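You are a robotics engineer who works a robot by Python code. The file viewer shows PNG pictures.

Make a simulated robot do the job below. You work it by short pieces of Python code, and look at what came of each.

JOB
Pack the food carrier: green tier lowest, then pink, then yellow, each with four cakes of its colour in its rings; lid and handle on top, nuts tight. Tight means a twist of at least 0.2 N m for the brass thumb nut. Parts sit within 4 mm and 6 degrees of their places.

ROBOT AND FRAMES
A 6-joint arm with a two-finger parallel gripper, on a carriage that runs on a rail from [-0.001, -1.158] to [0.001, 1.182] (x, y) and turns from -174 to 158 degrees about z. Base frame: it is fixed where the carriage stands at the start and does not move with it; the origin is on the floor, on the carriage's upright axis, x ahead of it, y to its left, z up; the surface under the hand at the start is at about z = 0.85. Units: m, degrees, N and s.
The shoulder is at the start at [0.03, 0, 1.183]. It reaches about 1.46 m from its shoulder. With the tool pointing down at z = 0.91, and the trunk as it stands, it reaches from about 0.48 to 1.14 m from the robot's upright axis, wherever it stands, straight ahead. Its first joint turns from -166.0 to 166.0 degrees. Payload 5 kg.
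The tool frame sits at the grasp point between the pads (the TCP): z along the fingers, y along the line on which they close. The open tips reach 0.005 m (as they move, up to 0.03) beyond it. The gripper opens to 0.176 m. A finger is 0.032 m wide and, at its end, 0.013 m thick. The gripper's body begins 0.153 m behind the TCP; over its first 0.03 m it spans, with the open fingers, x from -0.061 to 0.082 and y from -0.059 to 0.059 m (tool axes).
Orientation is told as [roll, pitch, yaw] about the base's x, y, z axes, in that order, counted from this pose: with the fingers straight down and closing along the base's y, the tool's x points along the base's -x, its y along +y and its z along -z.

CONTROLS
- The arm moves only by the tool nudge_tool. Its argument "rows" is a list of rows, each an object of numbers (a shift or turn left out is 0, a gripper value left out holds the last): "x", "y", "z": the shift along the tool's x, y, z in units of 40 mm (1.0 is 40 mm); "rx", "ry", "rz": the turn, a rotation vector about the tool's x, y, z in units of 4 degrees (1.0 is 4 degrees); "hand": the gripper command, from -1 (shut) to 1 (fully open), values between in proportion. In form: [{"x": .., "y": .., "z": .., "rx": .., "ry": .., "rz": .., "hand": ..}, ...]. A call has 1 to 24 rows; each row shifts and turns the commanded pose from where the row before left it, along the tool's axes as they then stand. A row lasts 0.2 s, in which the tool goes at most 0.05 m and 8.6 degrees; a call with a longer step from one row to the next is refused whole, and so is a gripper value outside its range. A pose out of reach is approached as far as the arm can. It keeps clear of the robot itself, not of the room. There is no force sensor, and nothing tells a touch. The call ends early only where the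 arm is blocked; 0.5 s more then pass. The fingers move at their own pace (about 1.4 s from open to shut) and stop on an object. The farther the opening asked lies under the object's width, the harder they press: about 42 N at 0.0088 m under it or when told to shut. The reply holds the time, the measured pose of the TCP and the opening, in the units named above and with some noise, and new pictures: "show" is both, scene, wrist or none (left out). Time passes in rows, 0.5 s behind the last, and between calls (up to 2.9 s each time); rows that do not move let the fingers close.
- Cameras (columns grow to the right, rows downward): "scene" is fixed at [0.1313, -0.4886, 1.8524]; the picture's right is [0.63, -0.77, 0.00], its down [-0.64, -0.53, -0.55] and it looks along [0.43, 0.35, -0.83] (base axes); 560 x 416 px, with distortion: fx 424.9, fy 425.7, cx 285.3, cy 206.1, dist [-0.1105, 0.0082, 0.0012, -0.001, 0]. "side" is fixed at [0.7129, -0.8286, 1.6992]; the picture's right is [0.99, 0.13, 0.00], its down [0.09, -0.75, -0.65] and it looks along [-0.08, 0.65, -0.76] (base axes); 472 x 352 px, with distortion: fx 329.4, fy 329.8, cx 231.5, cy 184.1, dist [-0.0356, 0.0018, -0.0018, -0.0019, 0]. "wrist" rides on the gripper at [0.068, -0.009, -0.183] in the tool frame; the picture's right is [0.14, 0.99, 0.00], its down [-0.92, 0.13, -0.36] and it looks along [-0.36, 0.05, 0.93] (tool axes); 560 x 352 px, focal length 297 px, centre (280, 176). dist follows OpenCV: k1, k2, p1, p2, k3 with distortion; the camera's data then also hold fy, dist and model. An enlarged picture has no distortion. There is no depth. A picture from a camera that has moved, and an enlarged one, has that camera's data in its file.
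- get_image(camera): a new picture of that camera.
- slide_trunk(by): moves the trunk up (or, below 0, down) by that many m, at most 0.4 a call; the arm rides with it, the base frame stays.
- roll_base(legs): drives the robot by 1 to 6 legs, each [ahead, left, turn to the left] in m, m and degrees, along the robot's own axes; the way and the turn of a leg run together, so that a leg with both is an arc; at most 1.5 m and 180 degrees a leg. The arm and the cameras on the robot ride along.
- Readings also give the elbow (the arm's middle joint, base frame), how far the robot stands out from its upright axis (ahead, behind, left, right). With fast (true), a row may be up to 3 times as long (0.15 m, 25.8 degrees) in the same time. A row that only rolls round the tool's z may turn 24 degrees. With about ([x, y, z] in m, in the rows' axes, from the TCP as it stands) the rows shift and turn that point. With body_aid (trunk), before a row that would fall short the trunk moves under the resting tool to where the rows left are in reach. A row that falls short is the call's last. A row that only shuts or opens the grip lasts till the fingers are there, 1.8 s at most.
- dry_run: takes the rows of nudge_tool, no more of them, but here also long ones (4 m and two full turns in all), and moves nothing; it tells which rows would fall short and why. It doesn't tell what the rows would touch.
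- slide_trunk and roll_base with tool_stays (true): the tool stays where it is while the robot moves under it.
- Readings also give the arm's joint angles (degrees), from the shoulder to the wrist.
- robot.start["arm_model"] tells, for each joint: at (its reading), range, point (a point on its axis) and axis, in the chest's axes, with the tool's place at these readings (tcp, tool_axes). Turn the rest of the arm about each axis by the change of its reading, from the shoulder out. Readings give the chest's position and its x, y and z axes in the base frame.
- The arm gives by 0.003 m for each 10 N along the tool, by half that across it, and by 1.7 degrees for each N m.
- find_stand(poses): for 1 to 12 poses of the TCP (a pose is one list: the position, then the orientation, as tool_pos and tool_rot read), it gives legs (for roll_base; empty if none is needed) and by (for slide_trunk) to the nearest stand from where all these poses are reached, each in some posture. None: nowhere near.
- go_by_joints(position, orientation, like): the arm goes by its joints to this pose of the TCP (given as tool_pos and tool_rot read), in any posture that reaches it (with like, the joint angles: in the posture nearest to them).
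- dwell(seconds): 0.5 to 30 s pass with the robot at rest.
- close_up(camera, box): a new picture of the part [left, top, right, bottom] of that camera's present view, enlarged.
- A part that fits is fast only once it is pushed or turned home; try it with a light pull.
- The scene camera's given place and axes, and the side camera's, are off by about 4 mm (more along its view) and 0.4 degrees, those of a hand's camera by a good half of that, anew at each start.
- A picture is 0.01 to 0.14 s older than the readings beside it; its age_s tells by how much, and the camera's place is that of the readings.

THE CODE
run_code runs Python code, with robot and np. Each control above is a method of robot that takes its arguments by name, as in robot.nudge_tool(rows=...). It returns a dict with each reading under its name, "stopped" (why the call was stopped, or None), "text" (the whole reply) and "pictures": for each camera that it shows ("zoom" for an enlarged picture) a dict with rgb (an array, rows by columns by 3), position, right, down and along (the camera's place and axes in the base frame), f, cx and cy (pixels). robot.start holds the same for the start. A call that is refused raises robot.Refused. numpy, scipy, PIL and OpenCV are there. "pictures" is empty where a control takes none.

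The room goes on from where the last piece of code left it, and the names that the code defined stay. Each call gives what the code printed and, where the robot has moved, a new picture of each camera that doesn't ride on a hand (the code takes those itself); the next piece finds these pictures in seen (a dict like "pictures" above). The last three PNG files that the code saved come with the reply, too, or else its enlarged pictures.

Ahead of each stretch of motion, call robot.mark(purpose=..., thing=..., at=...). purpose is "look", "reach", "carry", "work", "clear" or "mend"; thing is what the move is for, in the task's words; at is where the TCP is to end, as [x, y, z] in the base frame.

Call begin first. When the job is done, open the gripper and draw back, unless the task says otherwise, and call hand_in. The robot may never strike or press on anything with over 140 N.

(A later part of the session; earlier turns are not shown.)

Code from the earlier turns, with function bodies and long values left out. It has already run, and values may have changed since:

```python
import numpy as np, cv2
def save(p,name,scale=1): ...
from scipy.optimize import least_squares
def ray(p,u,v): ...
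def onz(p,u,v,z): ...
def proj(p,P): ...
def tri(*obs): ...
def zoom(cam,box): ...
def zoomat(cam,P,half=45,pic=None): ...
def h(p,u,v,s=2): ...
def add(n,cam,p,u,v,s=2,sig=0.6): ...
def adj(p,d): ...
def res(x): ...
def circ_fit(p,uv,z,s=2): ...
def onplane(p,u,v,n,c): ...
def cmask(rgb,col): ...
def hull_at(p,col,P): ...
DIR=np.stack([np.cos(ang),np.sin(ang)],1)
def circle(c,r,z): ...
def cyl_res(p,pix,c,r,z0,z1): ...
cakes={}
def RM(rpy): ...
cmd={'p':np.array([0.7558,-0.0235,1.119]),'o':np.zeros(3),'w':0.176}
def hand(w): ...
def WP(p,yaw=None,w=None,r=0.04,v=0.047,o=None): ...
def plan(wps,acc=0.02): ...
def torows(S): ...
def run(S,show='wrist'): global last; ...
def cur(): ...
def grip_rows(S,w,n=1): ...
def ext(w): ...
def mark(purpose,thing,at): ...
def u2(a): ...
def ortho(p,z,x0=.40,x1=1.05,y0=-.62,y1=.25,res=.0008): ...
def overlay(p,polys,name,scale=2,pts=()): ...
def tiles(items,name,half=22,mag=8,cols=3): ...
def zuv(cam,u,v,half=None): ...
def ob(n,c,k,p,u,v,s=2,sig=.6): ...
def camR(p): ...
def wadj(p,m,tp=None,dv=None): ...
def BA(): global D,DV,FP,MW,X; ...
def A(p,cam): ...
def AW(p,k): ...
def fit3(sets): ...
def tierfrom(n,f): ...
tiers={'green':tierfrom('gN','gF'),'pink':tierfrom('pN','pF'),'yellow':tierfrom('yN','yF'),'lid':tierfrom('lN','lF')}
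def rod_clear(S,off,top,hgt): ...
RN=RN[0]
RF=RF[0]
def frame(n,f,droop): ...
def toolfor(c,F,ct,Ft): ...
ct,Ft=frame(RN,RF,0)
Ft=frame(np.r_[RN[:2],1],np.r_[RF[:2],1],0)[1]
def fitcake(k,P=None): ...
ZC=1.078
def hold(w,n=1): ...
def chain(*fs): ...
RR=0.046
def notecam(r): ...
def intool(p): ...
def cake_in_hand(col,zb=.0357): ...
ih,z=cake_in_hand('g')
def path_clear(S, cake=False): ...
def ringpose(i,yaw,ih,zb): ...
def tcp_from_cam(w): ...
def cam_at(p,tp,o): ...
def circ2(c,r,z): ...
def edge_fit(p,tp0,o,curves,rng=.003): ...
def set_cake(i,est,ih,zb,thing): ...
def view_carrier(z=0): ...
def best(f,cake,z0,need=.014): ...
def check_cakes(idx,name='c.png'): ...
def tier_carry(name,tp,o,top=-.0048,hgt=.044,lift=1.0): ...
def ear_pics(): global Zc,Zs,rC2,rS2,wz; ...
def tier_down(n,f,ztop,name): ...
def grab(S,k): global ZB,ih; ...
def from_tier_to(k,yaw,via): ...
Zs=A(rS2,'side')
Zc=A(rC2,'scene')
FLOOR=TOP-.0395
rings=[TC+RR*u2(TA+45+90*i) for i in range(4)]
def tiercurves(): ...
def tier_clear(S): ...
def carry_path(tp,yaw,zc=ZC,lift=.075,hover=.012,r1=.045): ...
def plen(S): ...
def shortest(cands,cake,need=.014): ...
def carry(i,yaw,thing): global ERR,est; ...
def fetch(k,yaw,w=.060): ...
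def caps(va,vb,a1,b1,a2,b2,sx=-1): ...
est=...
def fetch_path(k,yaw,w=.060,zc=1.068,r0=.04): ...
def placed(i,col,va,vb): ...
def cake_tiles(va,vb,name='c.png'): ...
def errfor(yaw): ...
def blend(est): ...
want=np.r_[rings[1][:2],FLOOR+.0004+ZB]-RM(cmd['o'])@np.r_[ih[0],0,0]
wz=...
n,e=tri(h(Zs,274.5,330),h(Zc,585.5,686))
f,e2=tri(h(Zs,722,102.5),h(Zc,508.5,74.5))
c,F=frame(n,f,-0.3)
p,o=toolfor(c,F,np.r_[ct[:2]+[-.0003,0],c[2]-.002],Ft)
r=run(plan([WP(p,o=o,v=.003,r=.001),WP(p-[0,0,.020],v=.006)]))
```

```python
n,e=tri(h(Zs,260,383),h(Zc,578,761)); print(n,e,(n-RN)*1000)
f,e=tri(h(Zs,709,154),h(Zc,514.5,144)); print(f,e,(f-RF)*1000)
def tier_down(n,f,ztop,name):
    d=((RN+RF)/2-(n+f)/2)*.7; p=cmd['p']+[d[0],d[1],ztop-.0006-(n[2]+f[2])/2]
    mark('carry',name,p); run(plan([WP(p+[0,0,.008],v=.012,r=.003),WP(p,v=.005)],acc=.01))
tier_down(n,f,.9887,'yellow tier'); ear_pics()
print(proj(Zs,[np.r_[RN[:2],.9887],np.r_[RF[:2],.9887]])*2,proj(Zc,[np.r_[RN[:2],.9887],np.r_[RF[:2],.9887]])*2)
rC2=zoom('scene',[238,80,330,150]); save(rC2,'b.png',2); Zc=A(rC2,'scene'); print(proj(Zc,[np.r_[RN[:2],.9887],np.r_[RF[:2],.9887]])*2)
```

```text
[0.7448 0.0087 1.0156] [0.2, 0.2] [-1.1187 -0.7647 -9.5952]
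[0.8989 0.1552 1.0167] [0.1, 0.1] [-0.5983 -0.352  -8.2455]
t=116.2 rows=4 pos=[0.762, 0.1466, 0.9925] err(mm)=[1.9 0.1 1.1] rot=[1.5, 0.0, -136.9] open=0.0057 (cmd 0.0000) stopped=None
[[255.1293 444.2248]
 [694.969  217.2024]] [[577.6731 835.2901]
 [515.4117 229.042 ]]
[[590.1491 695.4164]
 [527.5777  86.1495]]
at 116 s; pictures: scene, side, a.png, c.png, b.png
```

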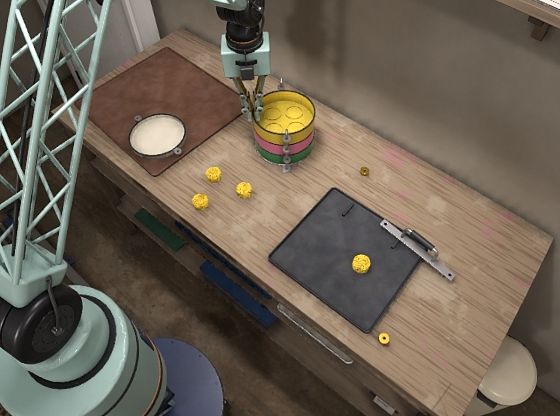

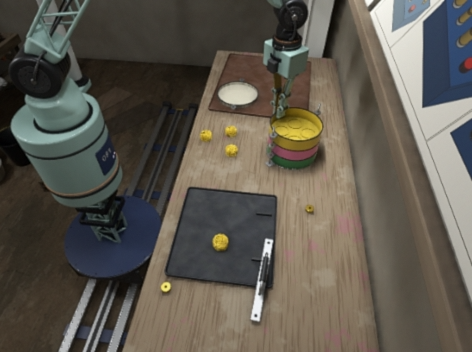

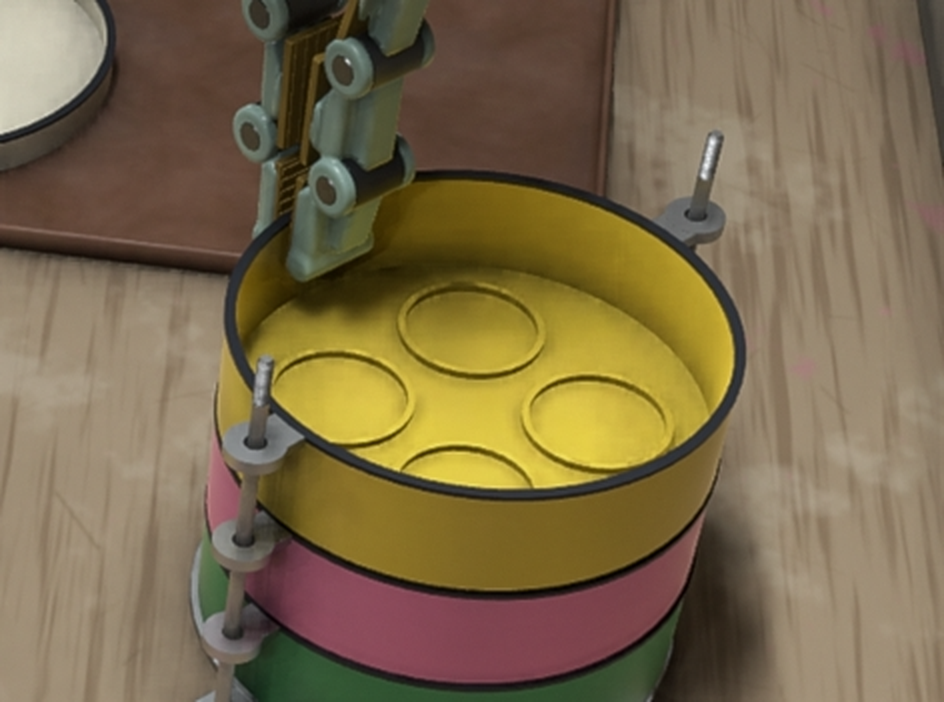

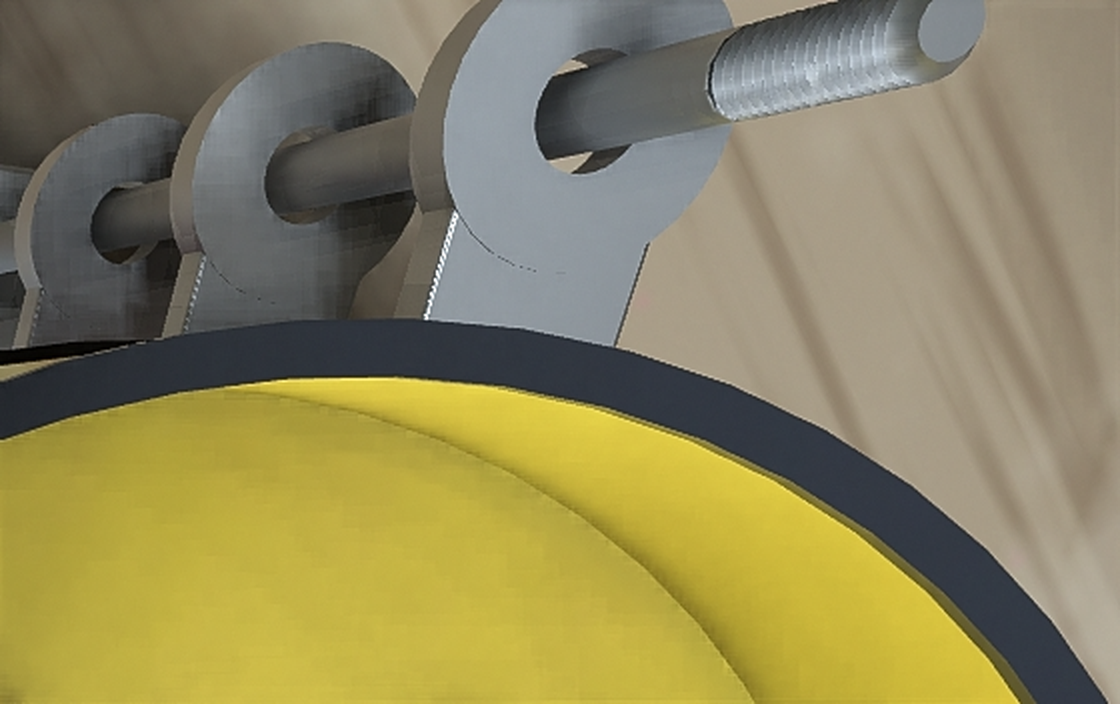

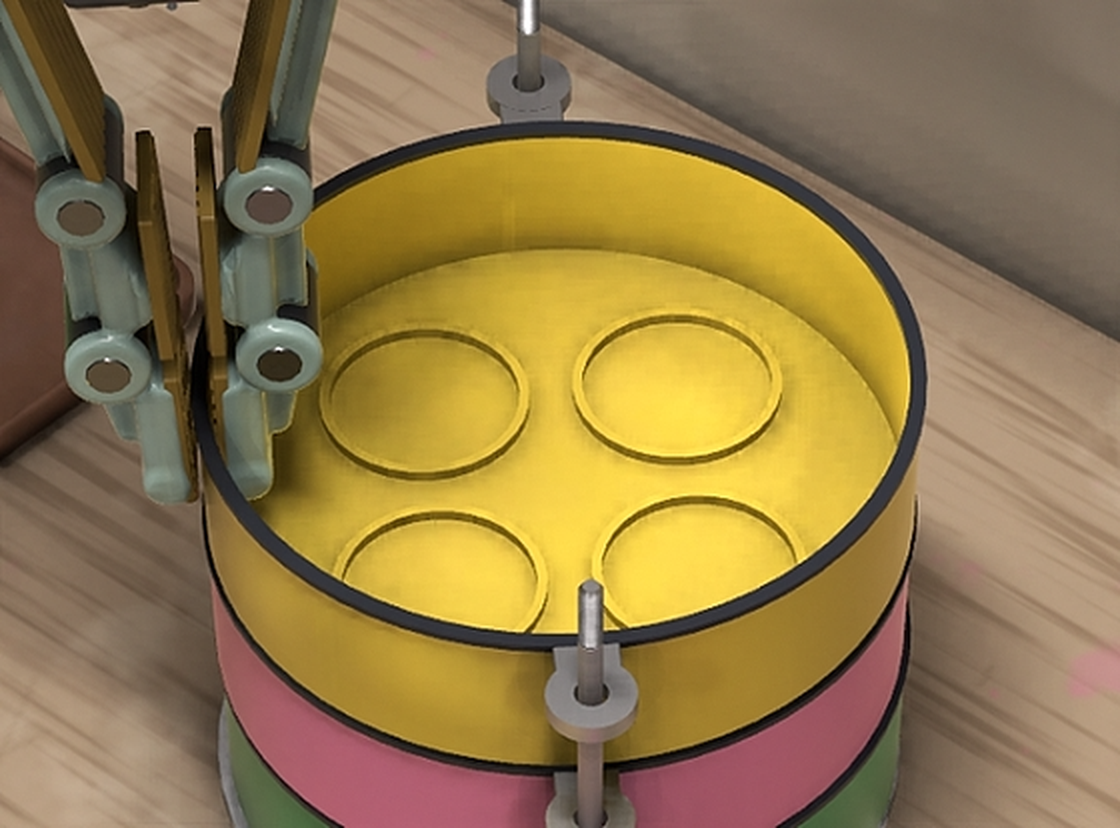

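```python
n,e=tri(h(Zs,255,443),h(Zc,591.5,694)); f,e2=tri(h(Zs,695.5,216),h(Zc,529,84)); print(n,f,e,e2)
TC=(n+f)/2; TA=np.degrees(np.arctan2(*(f-n)[1::-1])); TOP=TC[2]-.0005; print(TC,TA,TOP)
FLOOR=TOP-.0395; rings=[TC+RR*u2(TA+45+90*i) for i in range(4)]
mark('clear','yellow tier',cmd['p']); run(hold(.02),show='none')
p0=cmd['p'].copy(); cp=np.r_[cakes['y1'][:2],.8533+.0365]; z=p0[2]+.062; v=.049
S=plan([WP([p0[0],p0[1],z],o=[0,0,-136],w=.022,r=.022,v=v),WP([.64,.153,z],-116,.05,r=.06,v=v),WP(cp+[0,0,.10],-105,.06,r=.04,v=v),WP(cp+[0,0,.016],v=.032,r=.005),WP(cp,v=.011)],acc=.018)
print(S[:,:3],path_clear(S))
grab(S,'y1')
rS2=zoom('side',[255,90,335,162]); Zs=A(rS2,'side'); overlay(Zs,[c[::4] for c in tiercurves()],'a.png')
```

```text
[0.7458 0.009  0.9896] [0.8995 0.1551 0.9896] [0.0, 0.0] [0.0, 0.0]
[0.8226 0.0821 0.9896] 43.55042310040978 0.9890694611618627
t=116.8 rows=1 pos=[0.7617, 0.1462, 0.9897] err(mm)=[ 1.6 -0.3 -1.7] rot=[1.4, -0.1, -136.9] open=0.0196 (cmd 0.0200) stopped=None
[[0.7601 0.1465 0.9914]
 [0.7601 0.1465 1.0033]
 [0.7601 0.1465 1.0311]
 [0.7313 0.1481 1.0534]
 [0.685  0.1506 1.0529]
 [0.6404 0.1532 1.042 ]
 [0.6069 0.1555 1.0115]
 [0.5914 0.1567 0.9753]
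 [0.5886 0.1569 0.9433]
 [0.5886 0.1569 0.9145]
 [0.5886 0.1569 0.8988]
 [0.5886 0.1569 0.8898]] 0.09319130332812138
t=120.1 rows=12 pos=[0.5876, 0.1547, 0.8898] err(mm)=[-1.  -2.2  0. ] rot=[0.2, 0.0, -105.1] open=0.0441 (cmd 0.0400) stopped=None
in hand [-0.0115  0.0047  0.0346] 0.036177035879101815
at 120 s; pictures: scene, side, c.png, a.png
```

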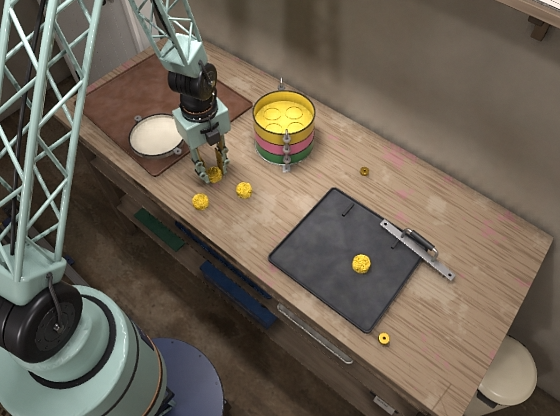

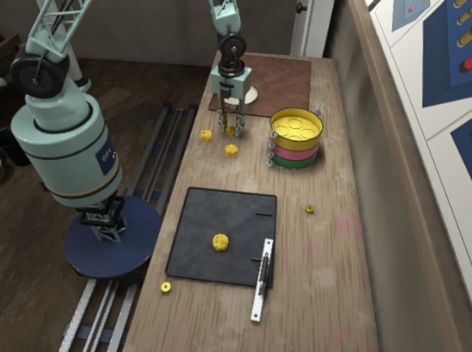

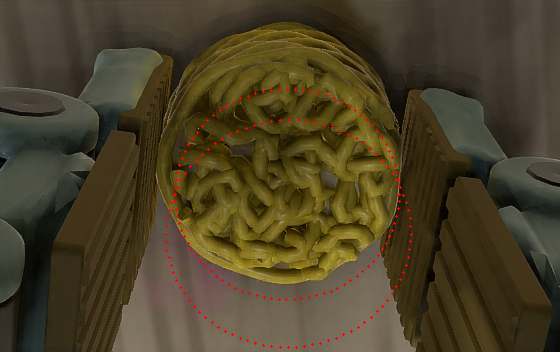

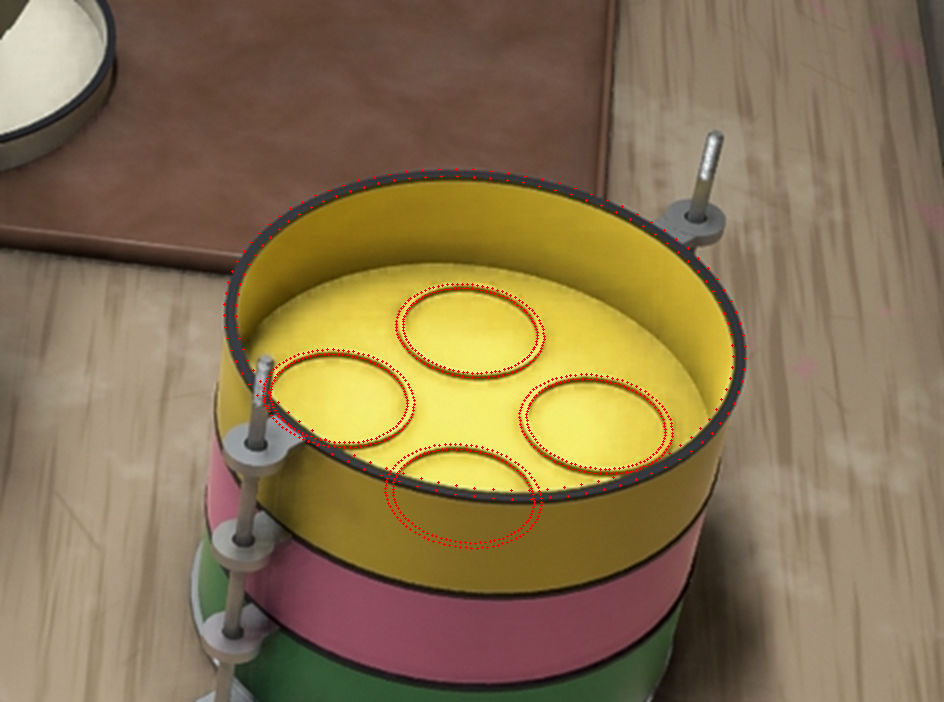

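```python
def cake_in_hand(col,zb=.0357):
    z=intool(zuv('wrist',283,165,70))
    hsv=cv2.cvtColor(np.array(z['rgb']).astype(np.uint8),cv2.COLOR_RGB2HSV).astype(int)
    m=((hsv[...,0]>=19)&(hsv[...,0]<=36)&(hsv[...,1]>130)&(hsv[...,2]>25)).astype(np.uint8); m[:,:185]=0; m[:,372:]=0
    m=cv2.morphologyEx(m,cv2.MORPH_CLOSE,np.ones((7,7),np.uint8)); m=cv2.morphologyEx(m,cv2.MORPH_OPEN,np.ones((11,11),np.uint8))
    n,lab,st,ce=cv2.connectedComponentsWithStats(m); i=1+np.argmax(st[1:,4]); yy,xx=np.nonzero(lab==i); px=np.stack([xx+.5,yy+.5],1)
    sel=np.abs(DIR[:,1])>np.cos(np.radians(40))
    so=least_squares(lambda x:cyl_res(z,px,[x[0],.0013],x[1],zb,zb-.021)[sel],[0,.022],x_scale=.001)
    return np.array([so.x[0],.0013,so.x[1]]),z
ih,z=cake_in_hand('y',ZB); print(ih); overlay(z,[circle(ih,.022,ZB),circle(ih,.022,ZB-.021)],'c.png',1)
def carry_path(tp,yaw,zc=ZC,lift=.075,r1=.045):
    g0=cmd['p'].copy(); y0=cmd['o'][2]; d=tp-g0; L=np.linalg.norm(d[:2]); fr=max(.3,1-.2/L)
    a=g0+d*fr; v=.049
    return plan([WP([g0[0],g0[1],g0[2]+lift],r=.05,v=v),WP([a[0],a[1],zc],y0+(yaw-y0)*min(1,fr+.25),r=.08,v=v),WP([tp[0],tp[1],zc],yaw,r=r1,v=.04),WP(tp+[0,0,.04],r=.005,v=.03),WP(tp+[0,0,.013],v=.016,r=.003),WP(tp,v=.005)],acc=.018)
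def carry_in(i,yaw,thing):
    global est,want
    want=np.r_[rings[i][:2],FLOOR+.0006+ZB]-RM([0,0,yaw])@np.r_[ih[0],0,0]; tp=want-[.0012,-.0001,0]
    zmin=max(FLOOR+.04+.037+.025,1.03)
    S=shortest([carry_path(tp,yaw,zc,lift,r1=r1) for zc in np.arange(zmin,1.115,.01) for lift in(.075,.11,.15) for r1 in(.025,.04)],True)
    print('tier clear',round(tier_clear(S),3)); assert tier_clear(S)>.015
    mark('carry',thing,tp); r=run(S); notecam(r)
    wz=zuv('wrist',283,176,280); e0=(np.array(r['tool_pos'])+tcp_from_cam(r['pictures']['wrist']))/2
    e2=edge_fit(wz,e0,cmd['o'],tiercurves()); e3=e2+RM(cmd['o'])@[0,.0012,0]
    print('off: readings',np.round((e0-want)*1000,1),'edge',np.round((e3-want)*1000,1))
    est=(e0+2*e3)/3
    overlay(cam_at(wz,e2,cmd['o']),[c[::3] for c in tiercurves()],'a.png',2)
assert abs(ih[0])<.004 and abs(ih[2]-.022)<.001
carry_in(0,TA-135,'yellow cake'); va,vb=view_carrier()
```

```text
[0.0032 0.0013 0.0237]
Traceback (most recent call last):
  File "code61", line 28, in <module>
    assert abs(ih[0])<.004 and abs(ih[2]-.022)<.001
           ^^^^^^^^^^^^^^^^^^^^^^^^^^^^^^^^^^^^^^^^
AssertionError
at 120 s; pictures: c.png
```

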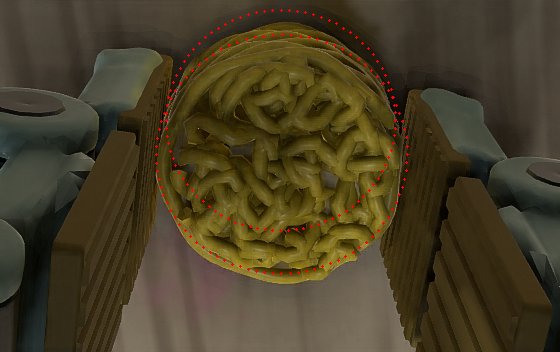

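```python
hsv=cv2.cvtColor(np.array(z['rgb']).astype(np.uint8),cv2.COLOR_RGB2HSV); print(hsv[0:40:3,280].T); print(hsv[270:300:3,280].T)
def cake_in_hand(col,zb=.0357):
    z=intool(zuv('wrist',283,165,70))
    hsv=cv2.cvtColor(np.array(z['rgb']).astype(np.uint8),cv2.COLOR_RGB2HSV).astype(int)
    m=((hsv[...,0]>=22)&(hsv[...,0]<=36)&(hsv[...,1]>150)&(hsv[...,2]>48)).astype(np.uint8); m[:,:185]=0; m[:,372:]=0
    m=cv2.morphologyEx(m,cv2.MORPH_CLOSE,np.ones((7,7),np.uint8)); m=cv2.morphologyEx(m,cv2.MORPH_OPEN,np.ones((11,11),np.uint8))
    n,lab,st,ce=cv2.connectedComponentsWithStats(m); i=1+np.argmax(st[1:,4]); yy,xx=np.nonzero(lab==i); px=np.stack([xx+.5,yy+.5],1)
    sel=np.abs(DIR[:,1])>np.cos(np.radians(40))
    so=least_squares(lambda x:cyl_res(z,px,[x[0],.0013],x[1],zb,zb-.021)[sel],[0,.022],x_scale=.001)
    return np.array([so.x[0],.0013,so.x[1]]),z
ih,z=cake_in_hand('y',ZB); print(ih); overlay(z,[circle(ih,.022,ZB),circle(ih,.022,ZB-.021)],'c.png',1)
```

```text
[[ 19  19  18  17  18  18  18  20  23  23  23  22  24  23]
 [ 91  90  89  93  78  75  83 172 232 218 215 205 204 149]
 [ 59  62  57  52  49  44  40  37  76  82  77 102  85 106]]
[[ 22  24  24  25  25  20  18  18  18  18]
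 [255 241 185 177 162  74  63  65  60  64]
 [ 50  71 113 153 165  90  97  98  98 100]]
[0.0011 0.0013 0.0217]
at 120 s; pictures: c.png
```

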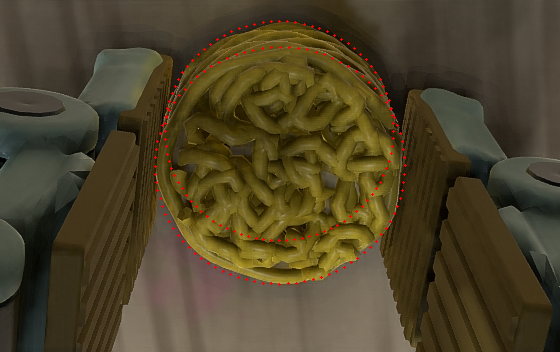

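```python
carry_in(0,TA-135,'yellow cake'); va,vb=view_carrier()
```

```text
clear 0.0245 top 1.052 rows 14
tier clear 0.017
t=123.4 rows=14 pos=[0.8227, 0.1282, 0.9877] err(mm)=[0.1 1.1 1.4] rot=[0.0, 0.0, -91.5] open=0.0441 (cmd 0.0400) stopped=None
off: readings [-0.5  0.5  1.9] edge [-0.1  0.5  2.9]
at 123 s; pictures: scene, side, a.png, b.png
```

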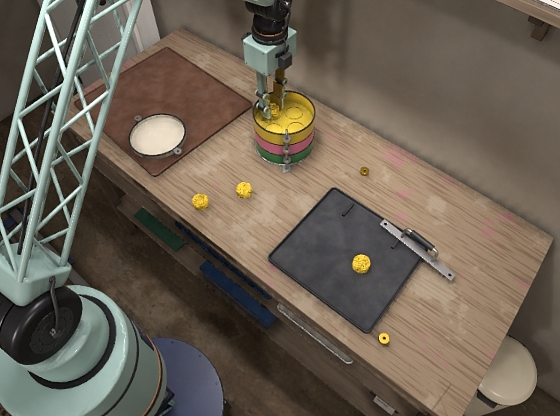

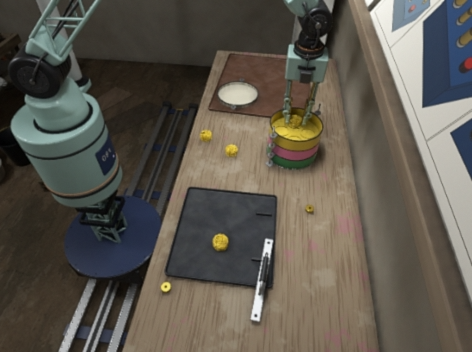

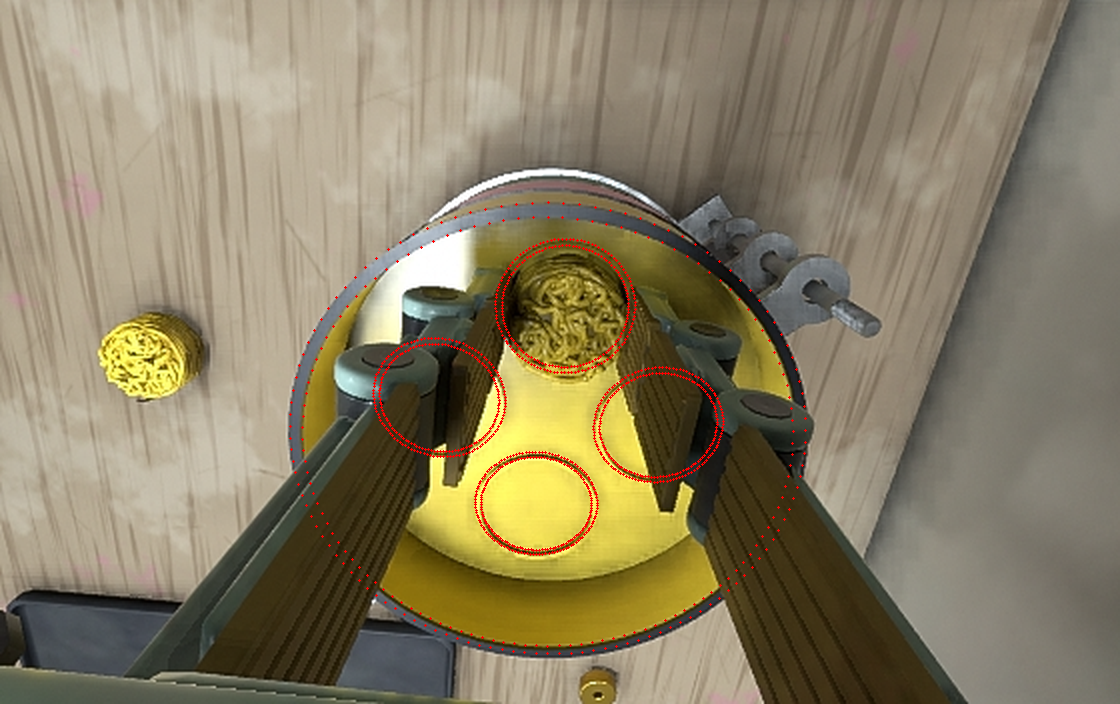

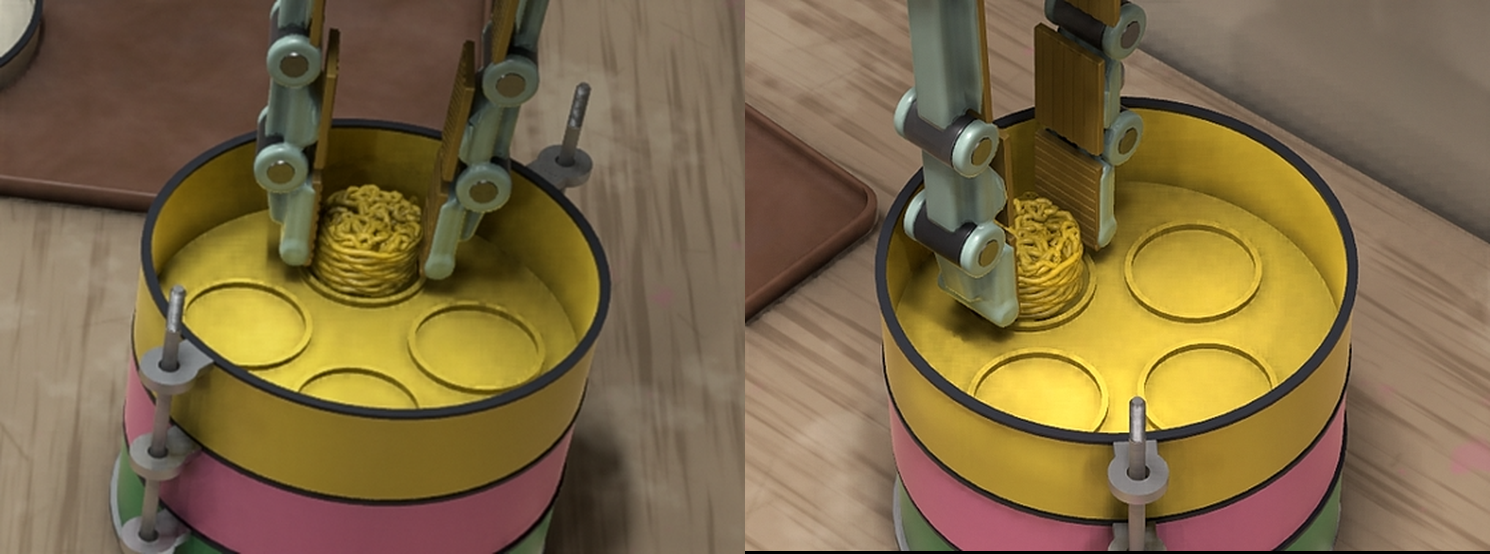

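```python
def release(thing): mark('clear',thing,cmd['p']); run(hold(.055),show='none')
def fetch(k,yaw,w=.060):
    zmin=max(FLOOR+.04+.03+.035,1.02)
    c=[fetch_path(k,yaw,w,zc,r0)[0] for zc in np.arange(zmin,1.115,.01) for r0 in(.025,.04)]
    c=[S for S in c if tier_clear(S)>.012]
    S=shortest(c,False); print('tier clear',tier_clear(S)+.007); grab(S,k)
release('yellow cake'); fetch('y2',TA-135); va,vb=view_carrier()
```

```text
t=124.1 rows=1 pos=[0.8238, 0.1266, 0.9831] err(mm)=[ 1.2 -0.5 -3.2] rot=[-0.1, 0.1, -91.3] open=0.0546 (cmd 0.0550) stopped=None
clear 0.0194 top 1.055 rows 13
tier clear 0.0271460131367589
t=127.8 rows=14 pos=[0.5012, 0.1188, 0.8883] err(mm)=[ 4.  -0.3 -1.5] rot=[0.0, 0.1, -91.3] open=0.0436 (cmd 0.0400) stopped=None
in hand [-0.0007  0.0013  0.0218] 0.03563972614042665
at 128 s; pictures: scene, side, c.png, b.png
```

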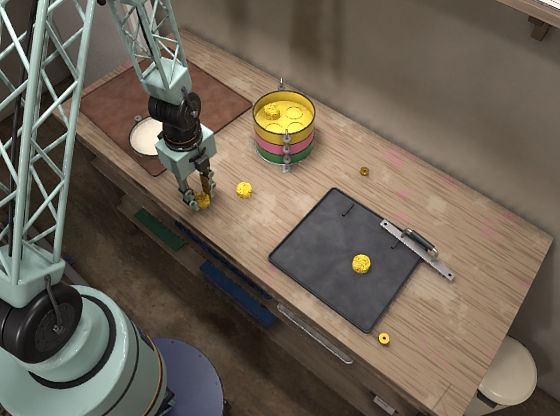

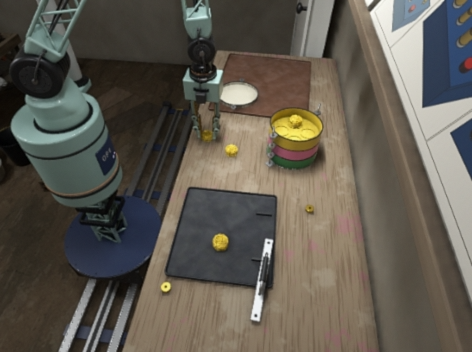

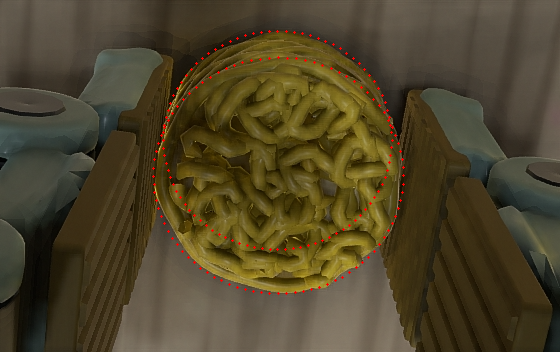

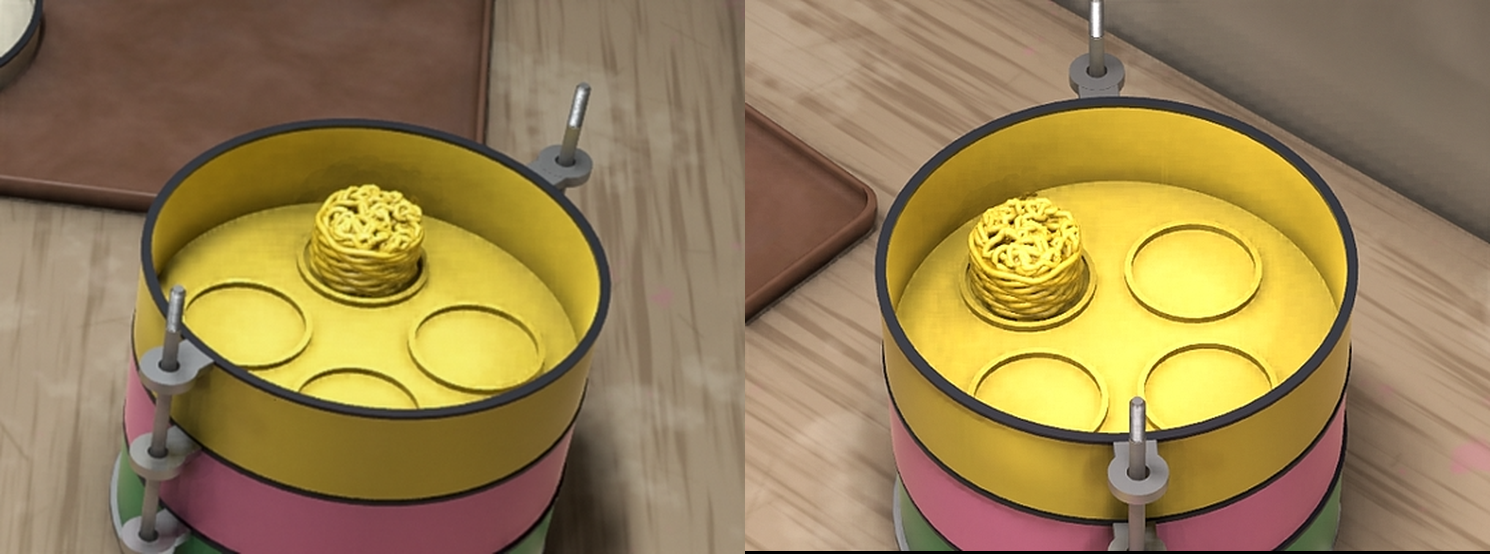

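```python
ZB+=.0012
carry_in(2,TA-135,'yellow cake'); va,vb=view_carrier()
```

```text
clear 0.0155 top 1.082 rows 17
tier clear 0.051
t=131.6 rows=17 pos=[0.8208, 0.0357, 0.9872] err(mm)=[ 0.5 -1.2  0.2] rot=[0.0, 0.1, -91.3] open=0.0436 (cmd 0.0400) stopped=None
off: readings [-0.2 -1.2  0. ] edge [-0.7  0.  -0.6]
at 132 s; pictures: scene, side, a.png, b.png
```

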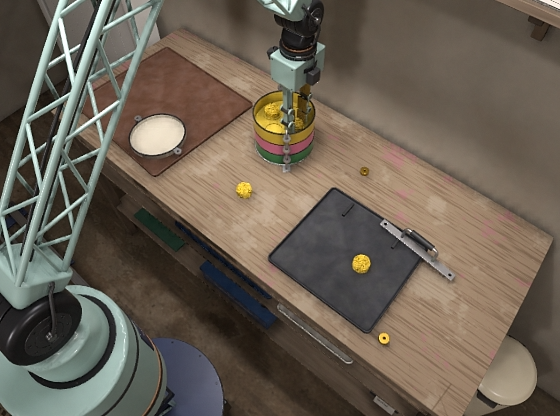

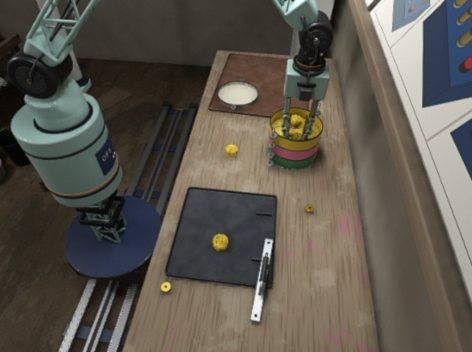

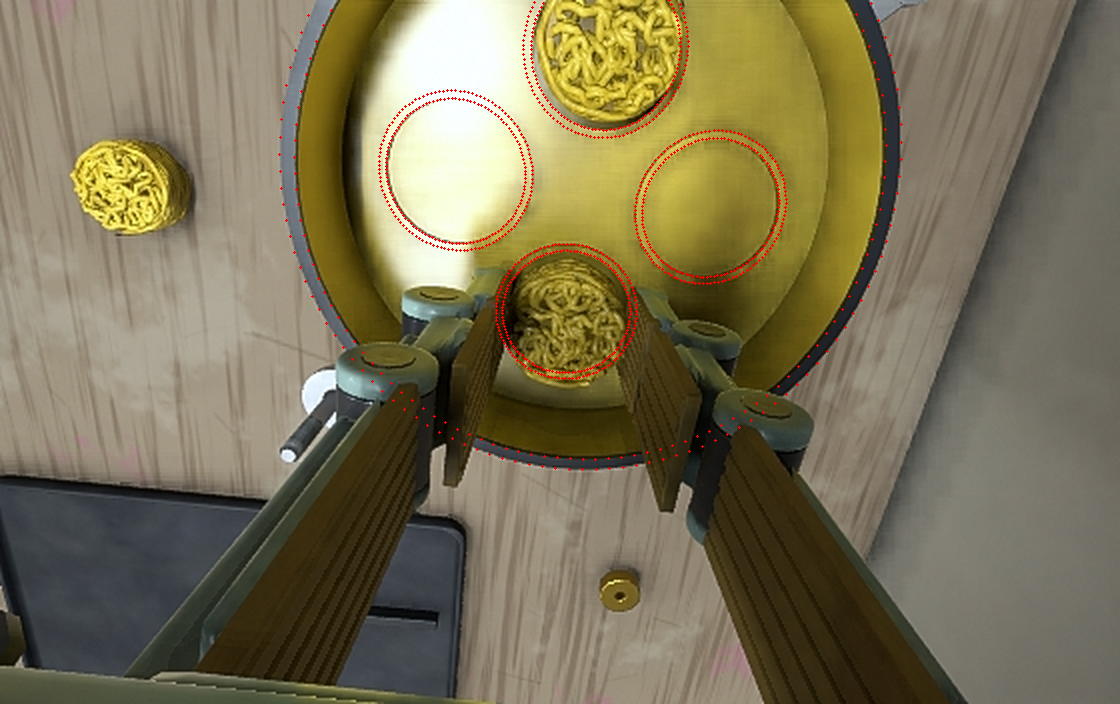

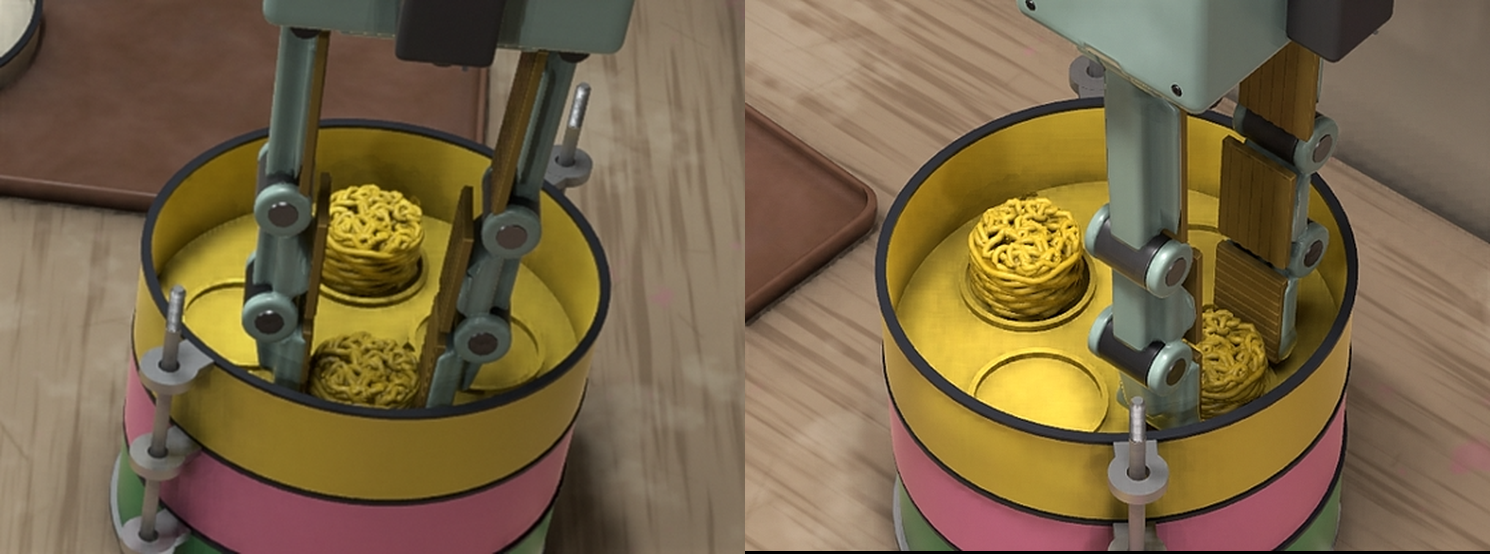

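```python
release('yellow cake'); fetch('y4',-45); va,vb=view_carrier()
```

```text
t=132.4 rows=1 pos=[0.8203, 0.0357, 0.9846] err(mm)=[ 0.  -1.2 -2.4] rot=[0.0, 0.1, -91.3] open=0.0547 (cmd 0.0550) stopped=None
clear 0.0147 top 1.085 rows 16
tier clear 0.05837708923623918
t=136.7 rows=17 pos=[0.6227, -0.3414, 0.8961] err(mm)=[ 1.7 -1.5  1.1] rot=[-0.1, 0.2, -45.1] open=0.0428 (cmd 0.0400) stopped=None
in hand [0.0014 0.0013 0.0216] 0.03738701016609591
at 137 s; pictures: scene, side, c.png, b.png
```

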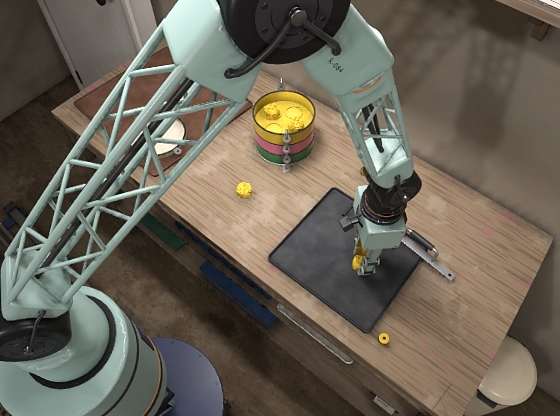

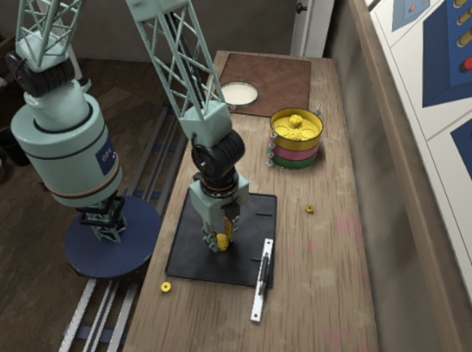

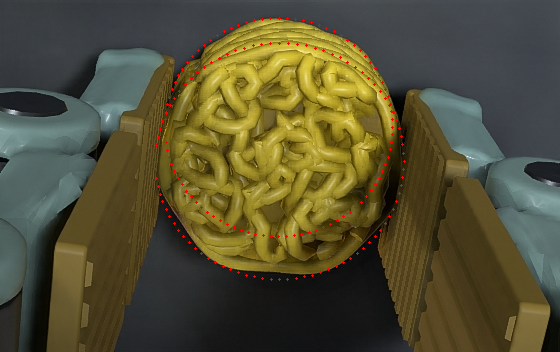

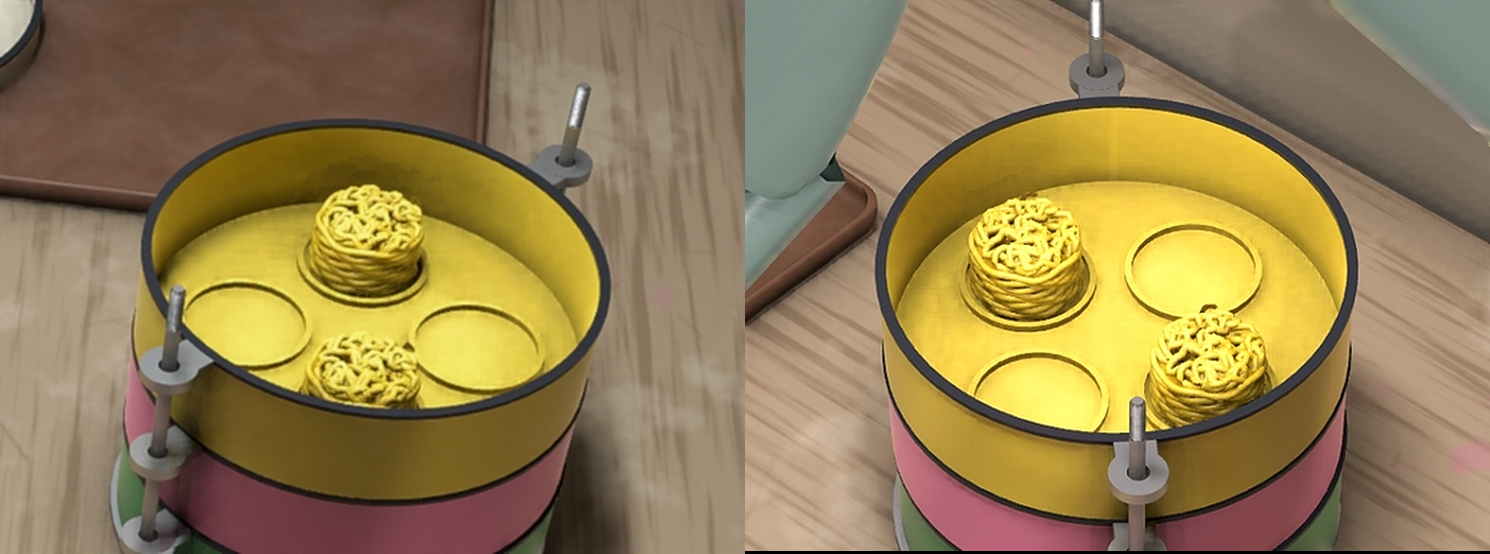

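```python
cake_tiles(va,vb,'c.png')
ZB+=.0012
carry_in(3,TA-45,'yellow cake'); check_cakes([0,2],'b.png')
```

```text
clear 0.0231 top 1.052 rows 19
tier clear 0.022
t=140.8 rows=19 pos=[0.8693, 0.0813, 0.9886] err(mm)=[ 0.5  0.3 -0.2] rot=[0.1, 0.1, -1.4] open=0.0428 (cmd 0.0400) stopped=None
off: readings [-0.5  0.2 -0.5] edge [-0.5 -0.3  0.1]
at 141 s; pictures: scene, side, c.png, a.png, b.png
```

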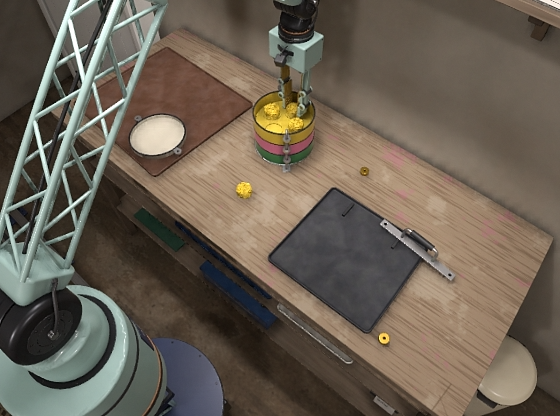

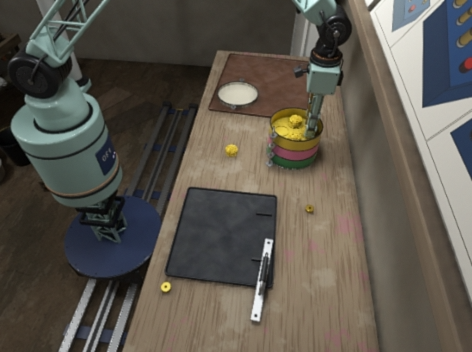

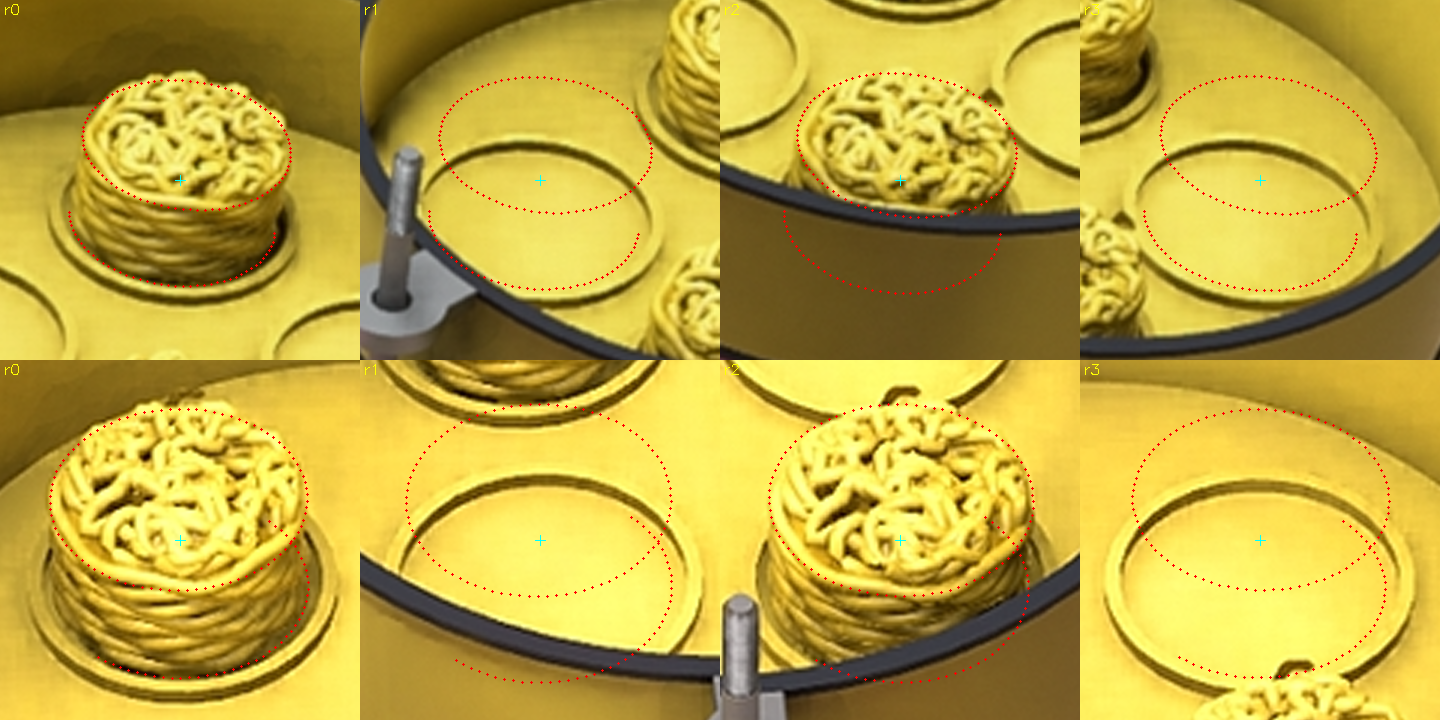

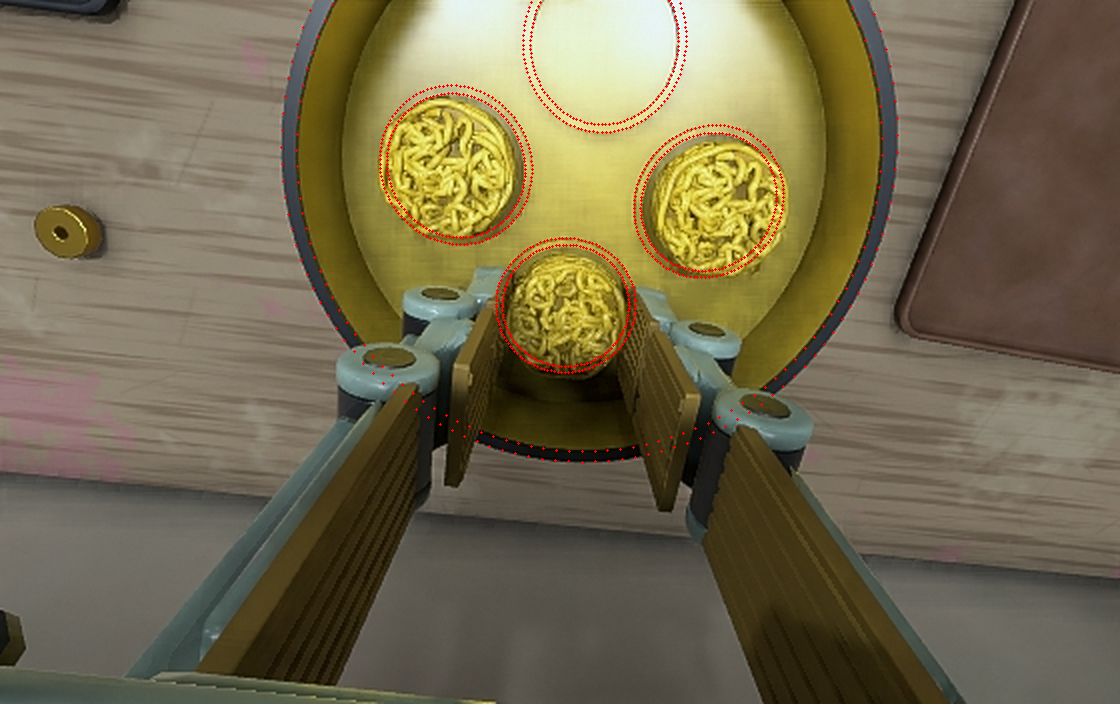

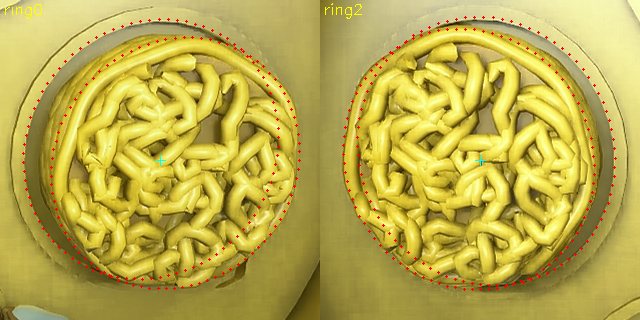

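```python
release('yellow cake'); fetch('y3',TA-45); va,vb=view_carrier()
```

```text
t=141.4 rows=1 pos=[0.868, 0.0792, 0.987] err(mm)=[-0.8 -1.8 -1.8] rot=[0.1, 0.1, -1.4] open=0.0553 (cmd 0.0550) stopped=None
clear 0.0176 top 1.095 rows 13
tier clear 0.020481762112373396
t=144.9 rows=14 pos=[0.6058, 0.0487, 0.8879] err(mm)=[ 1.8 -1.6 -1.9] rot=[0.1, 0.1, -1.4] open=0.0433 (cmd 0.0400) stopped=None
in hand [0.0044 0.0013 0.0212] 0.03511505428046835
at 145 s; pictures: scene, side, c.png, b.png
```

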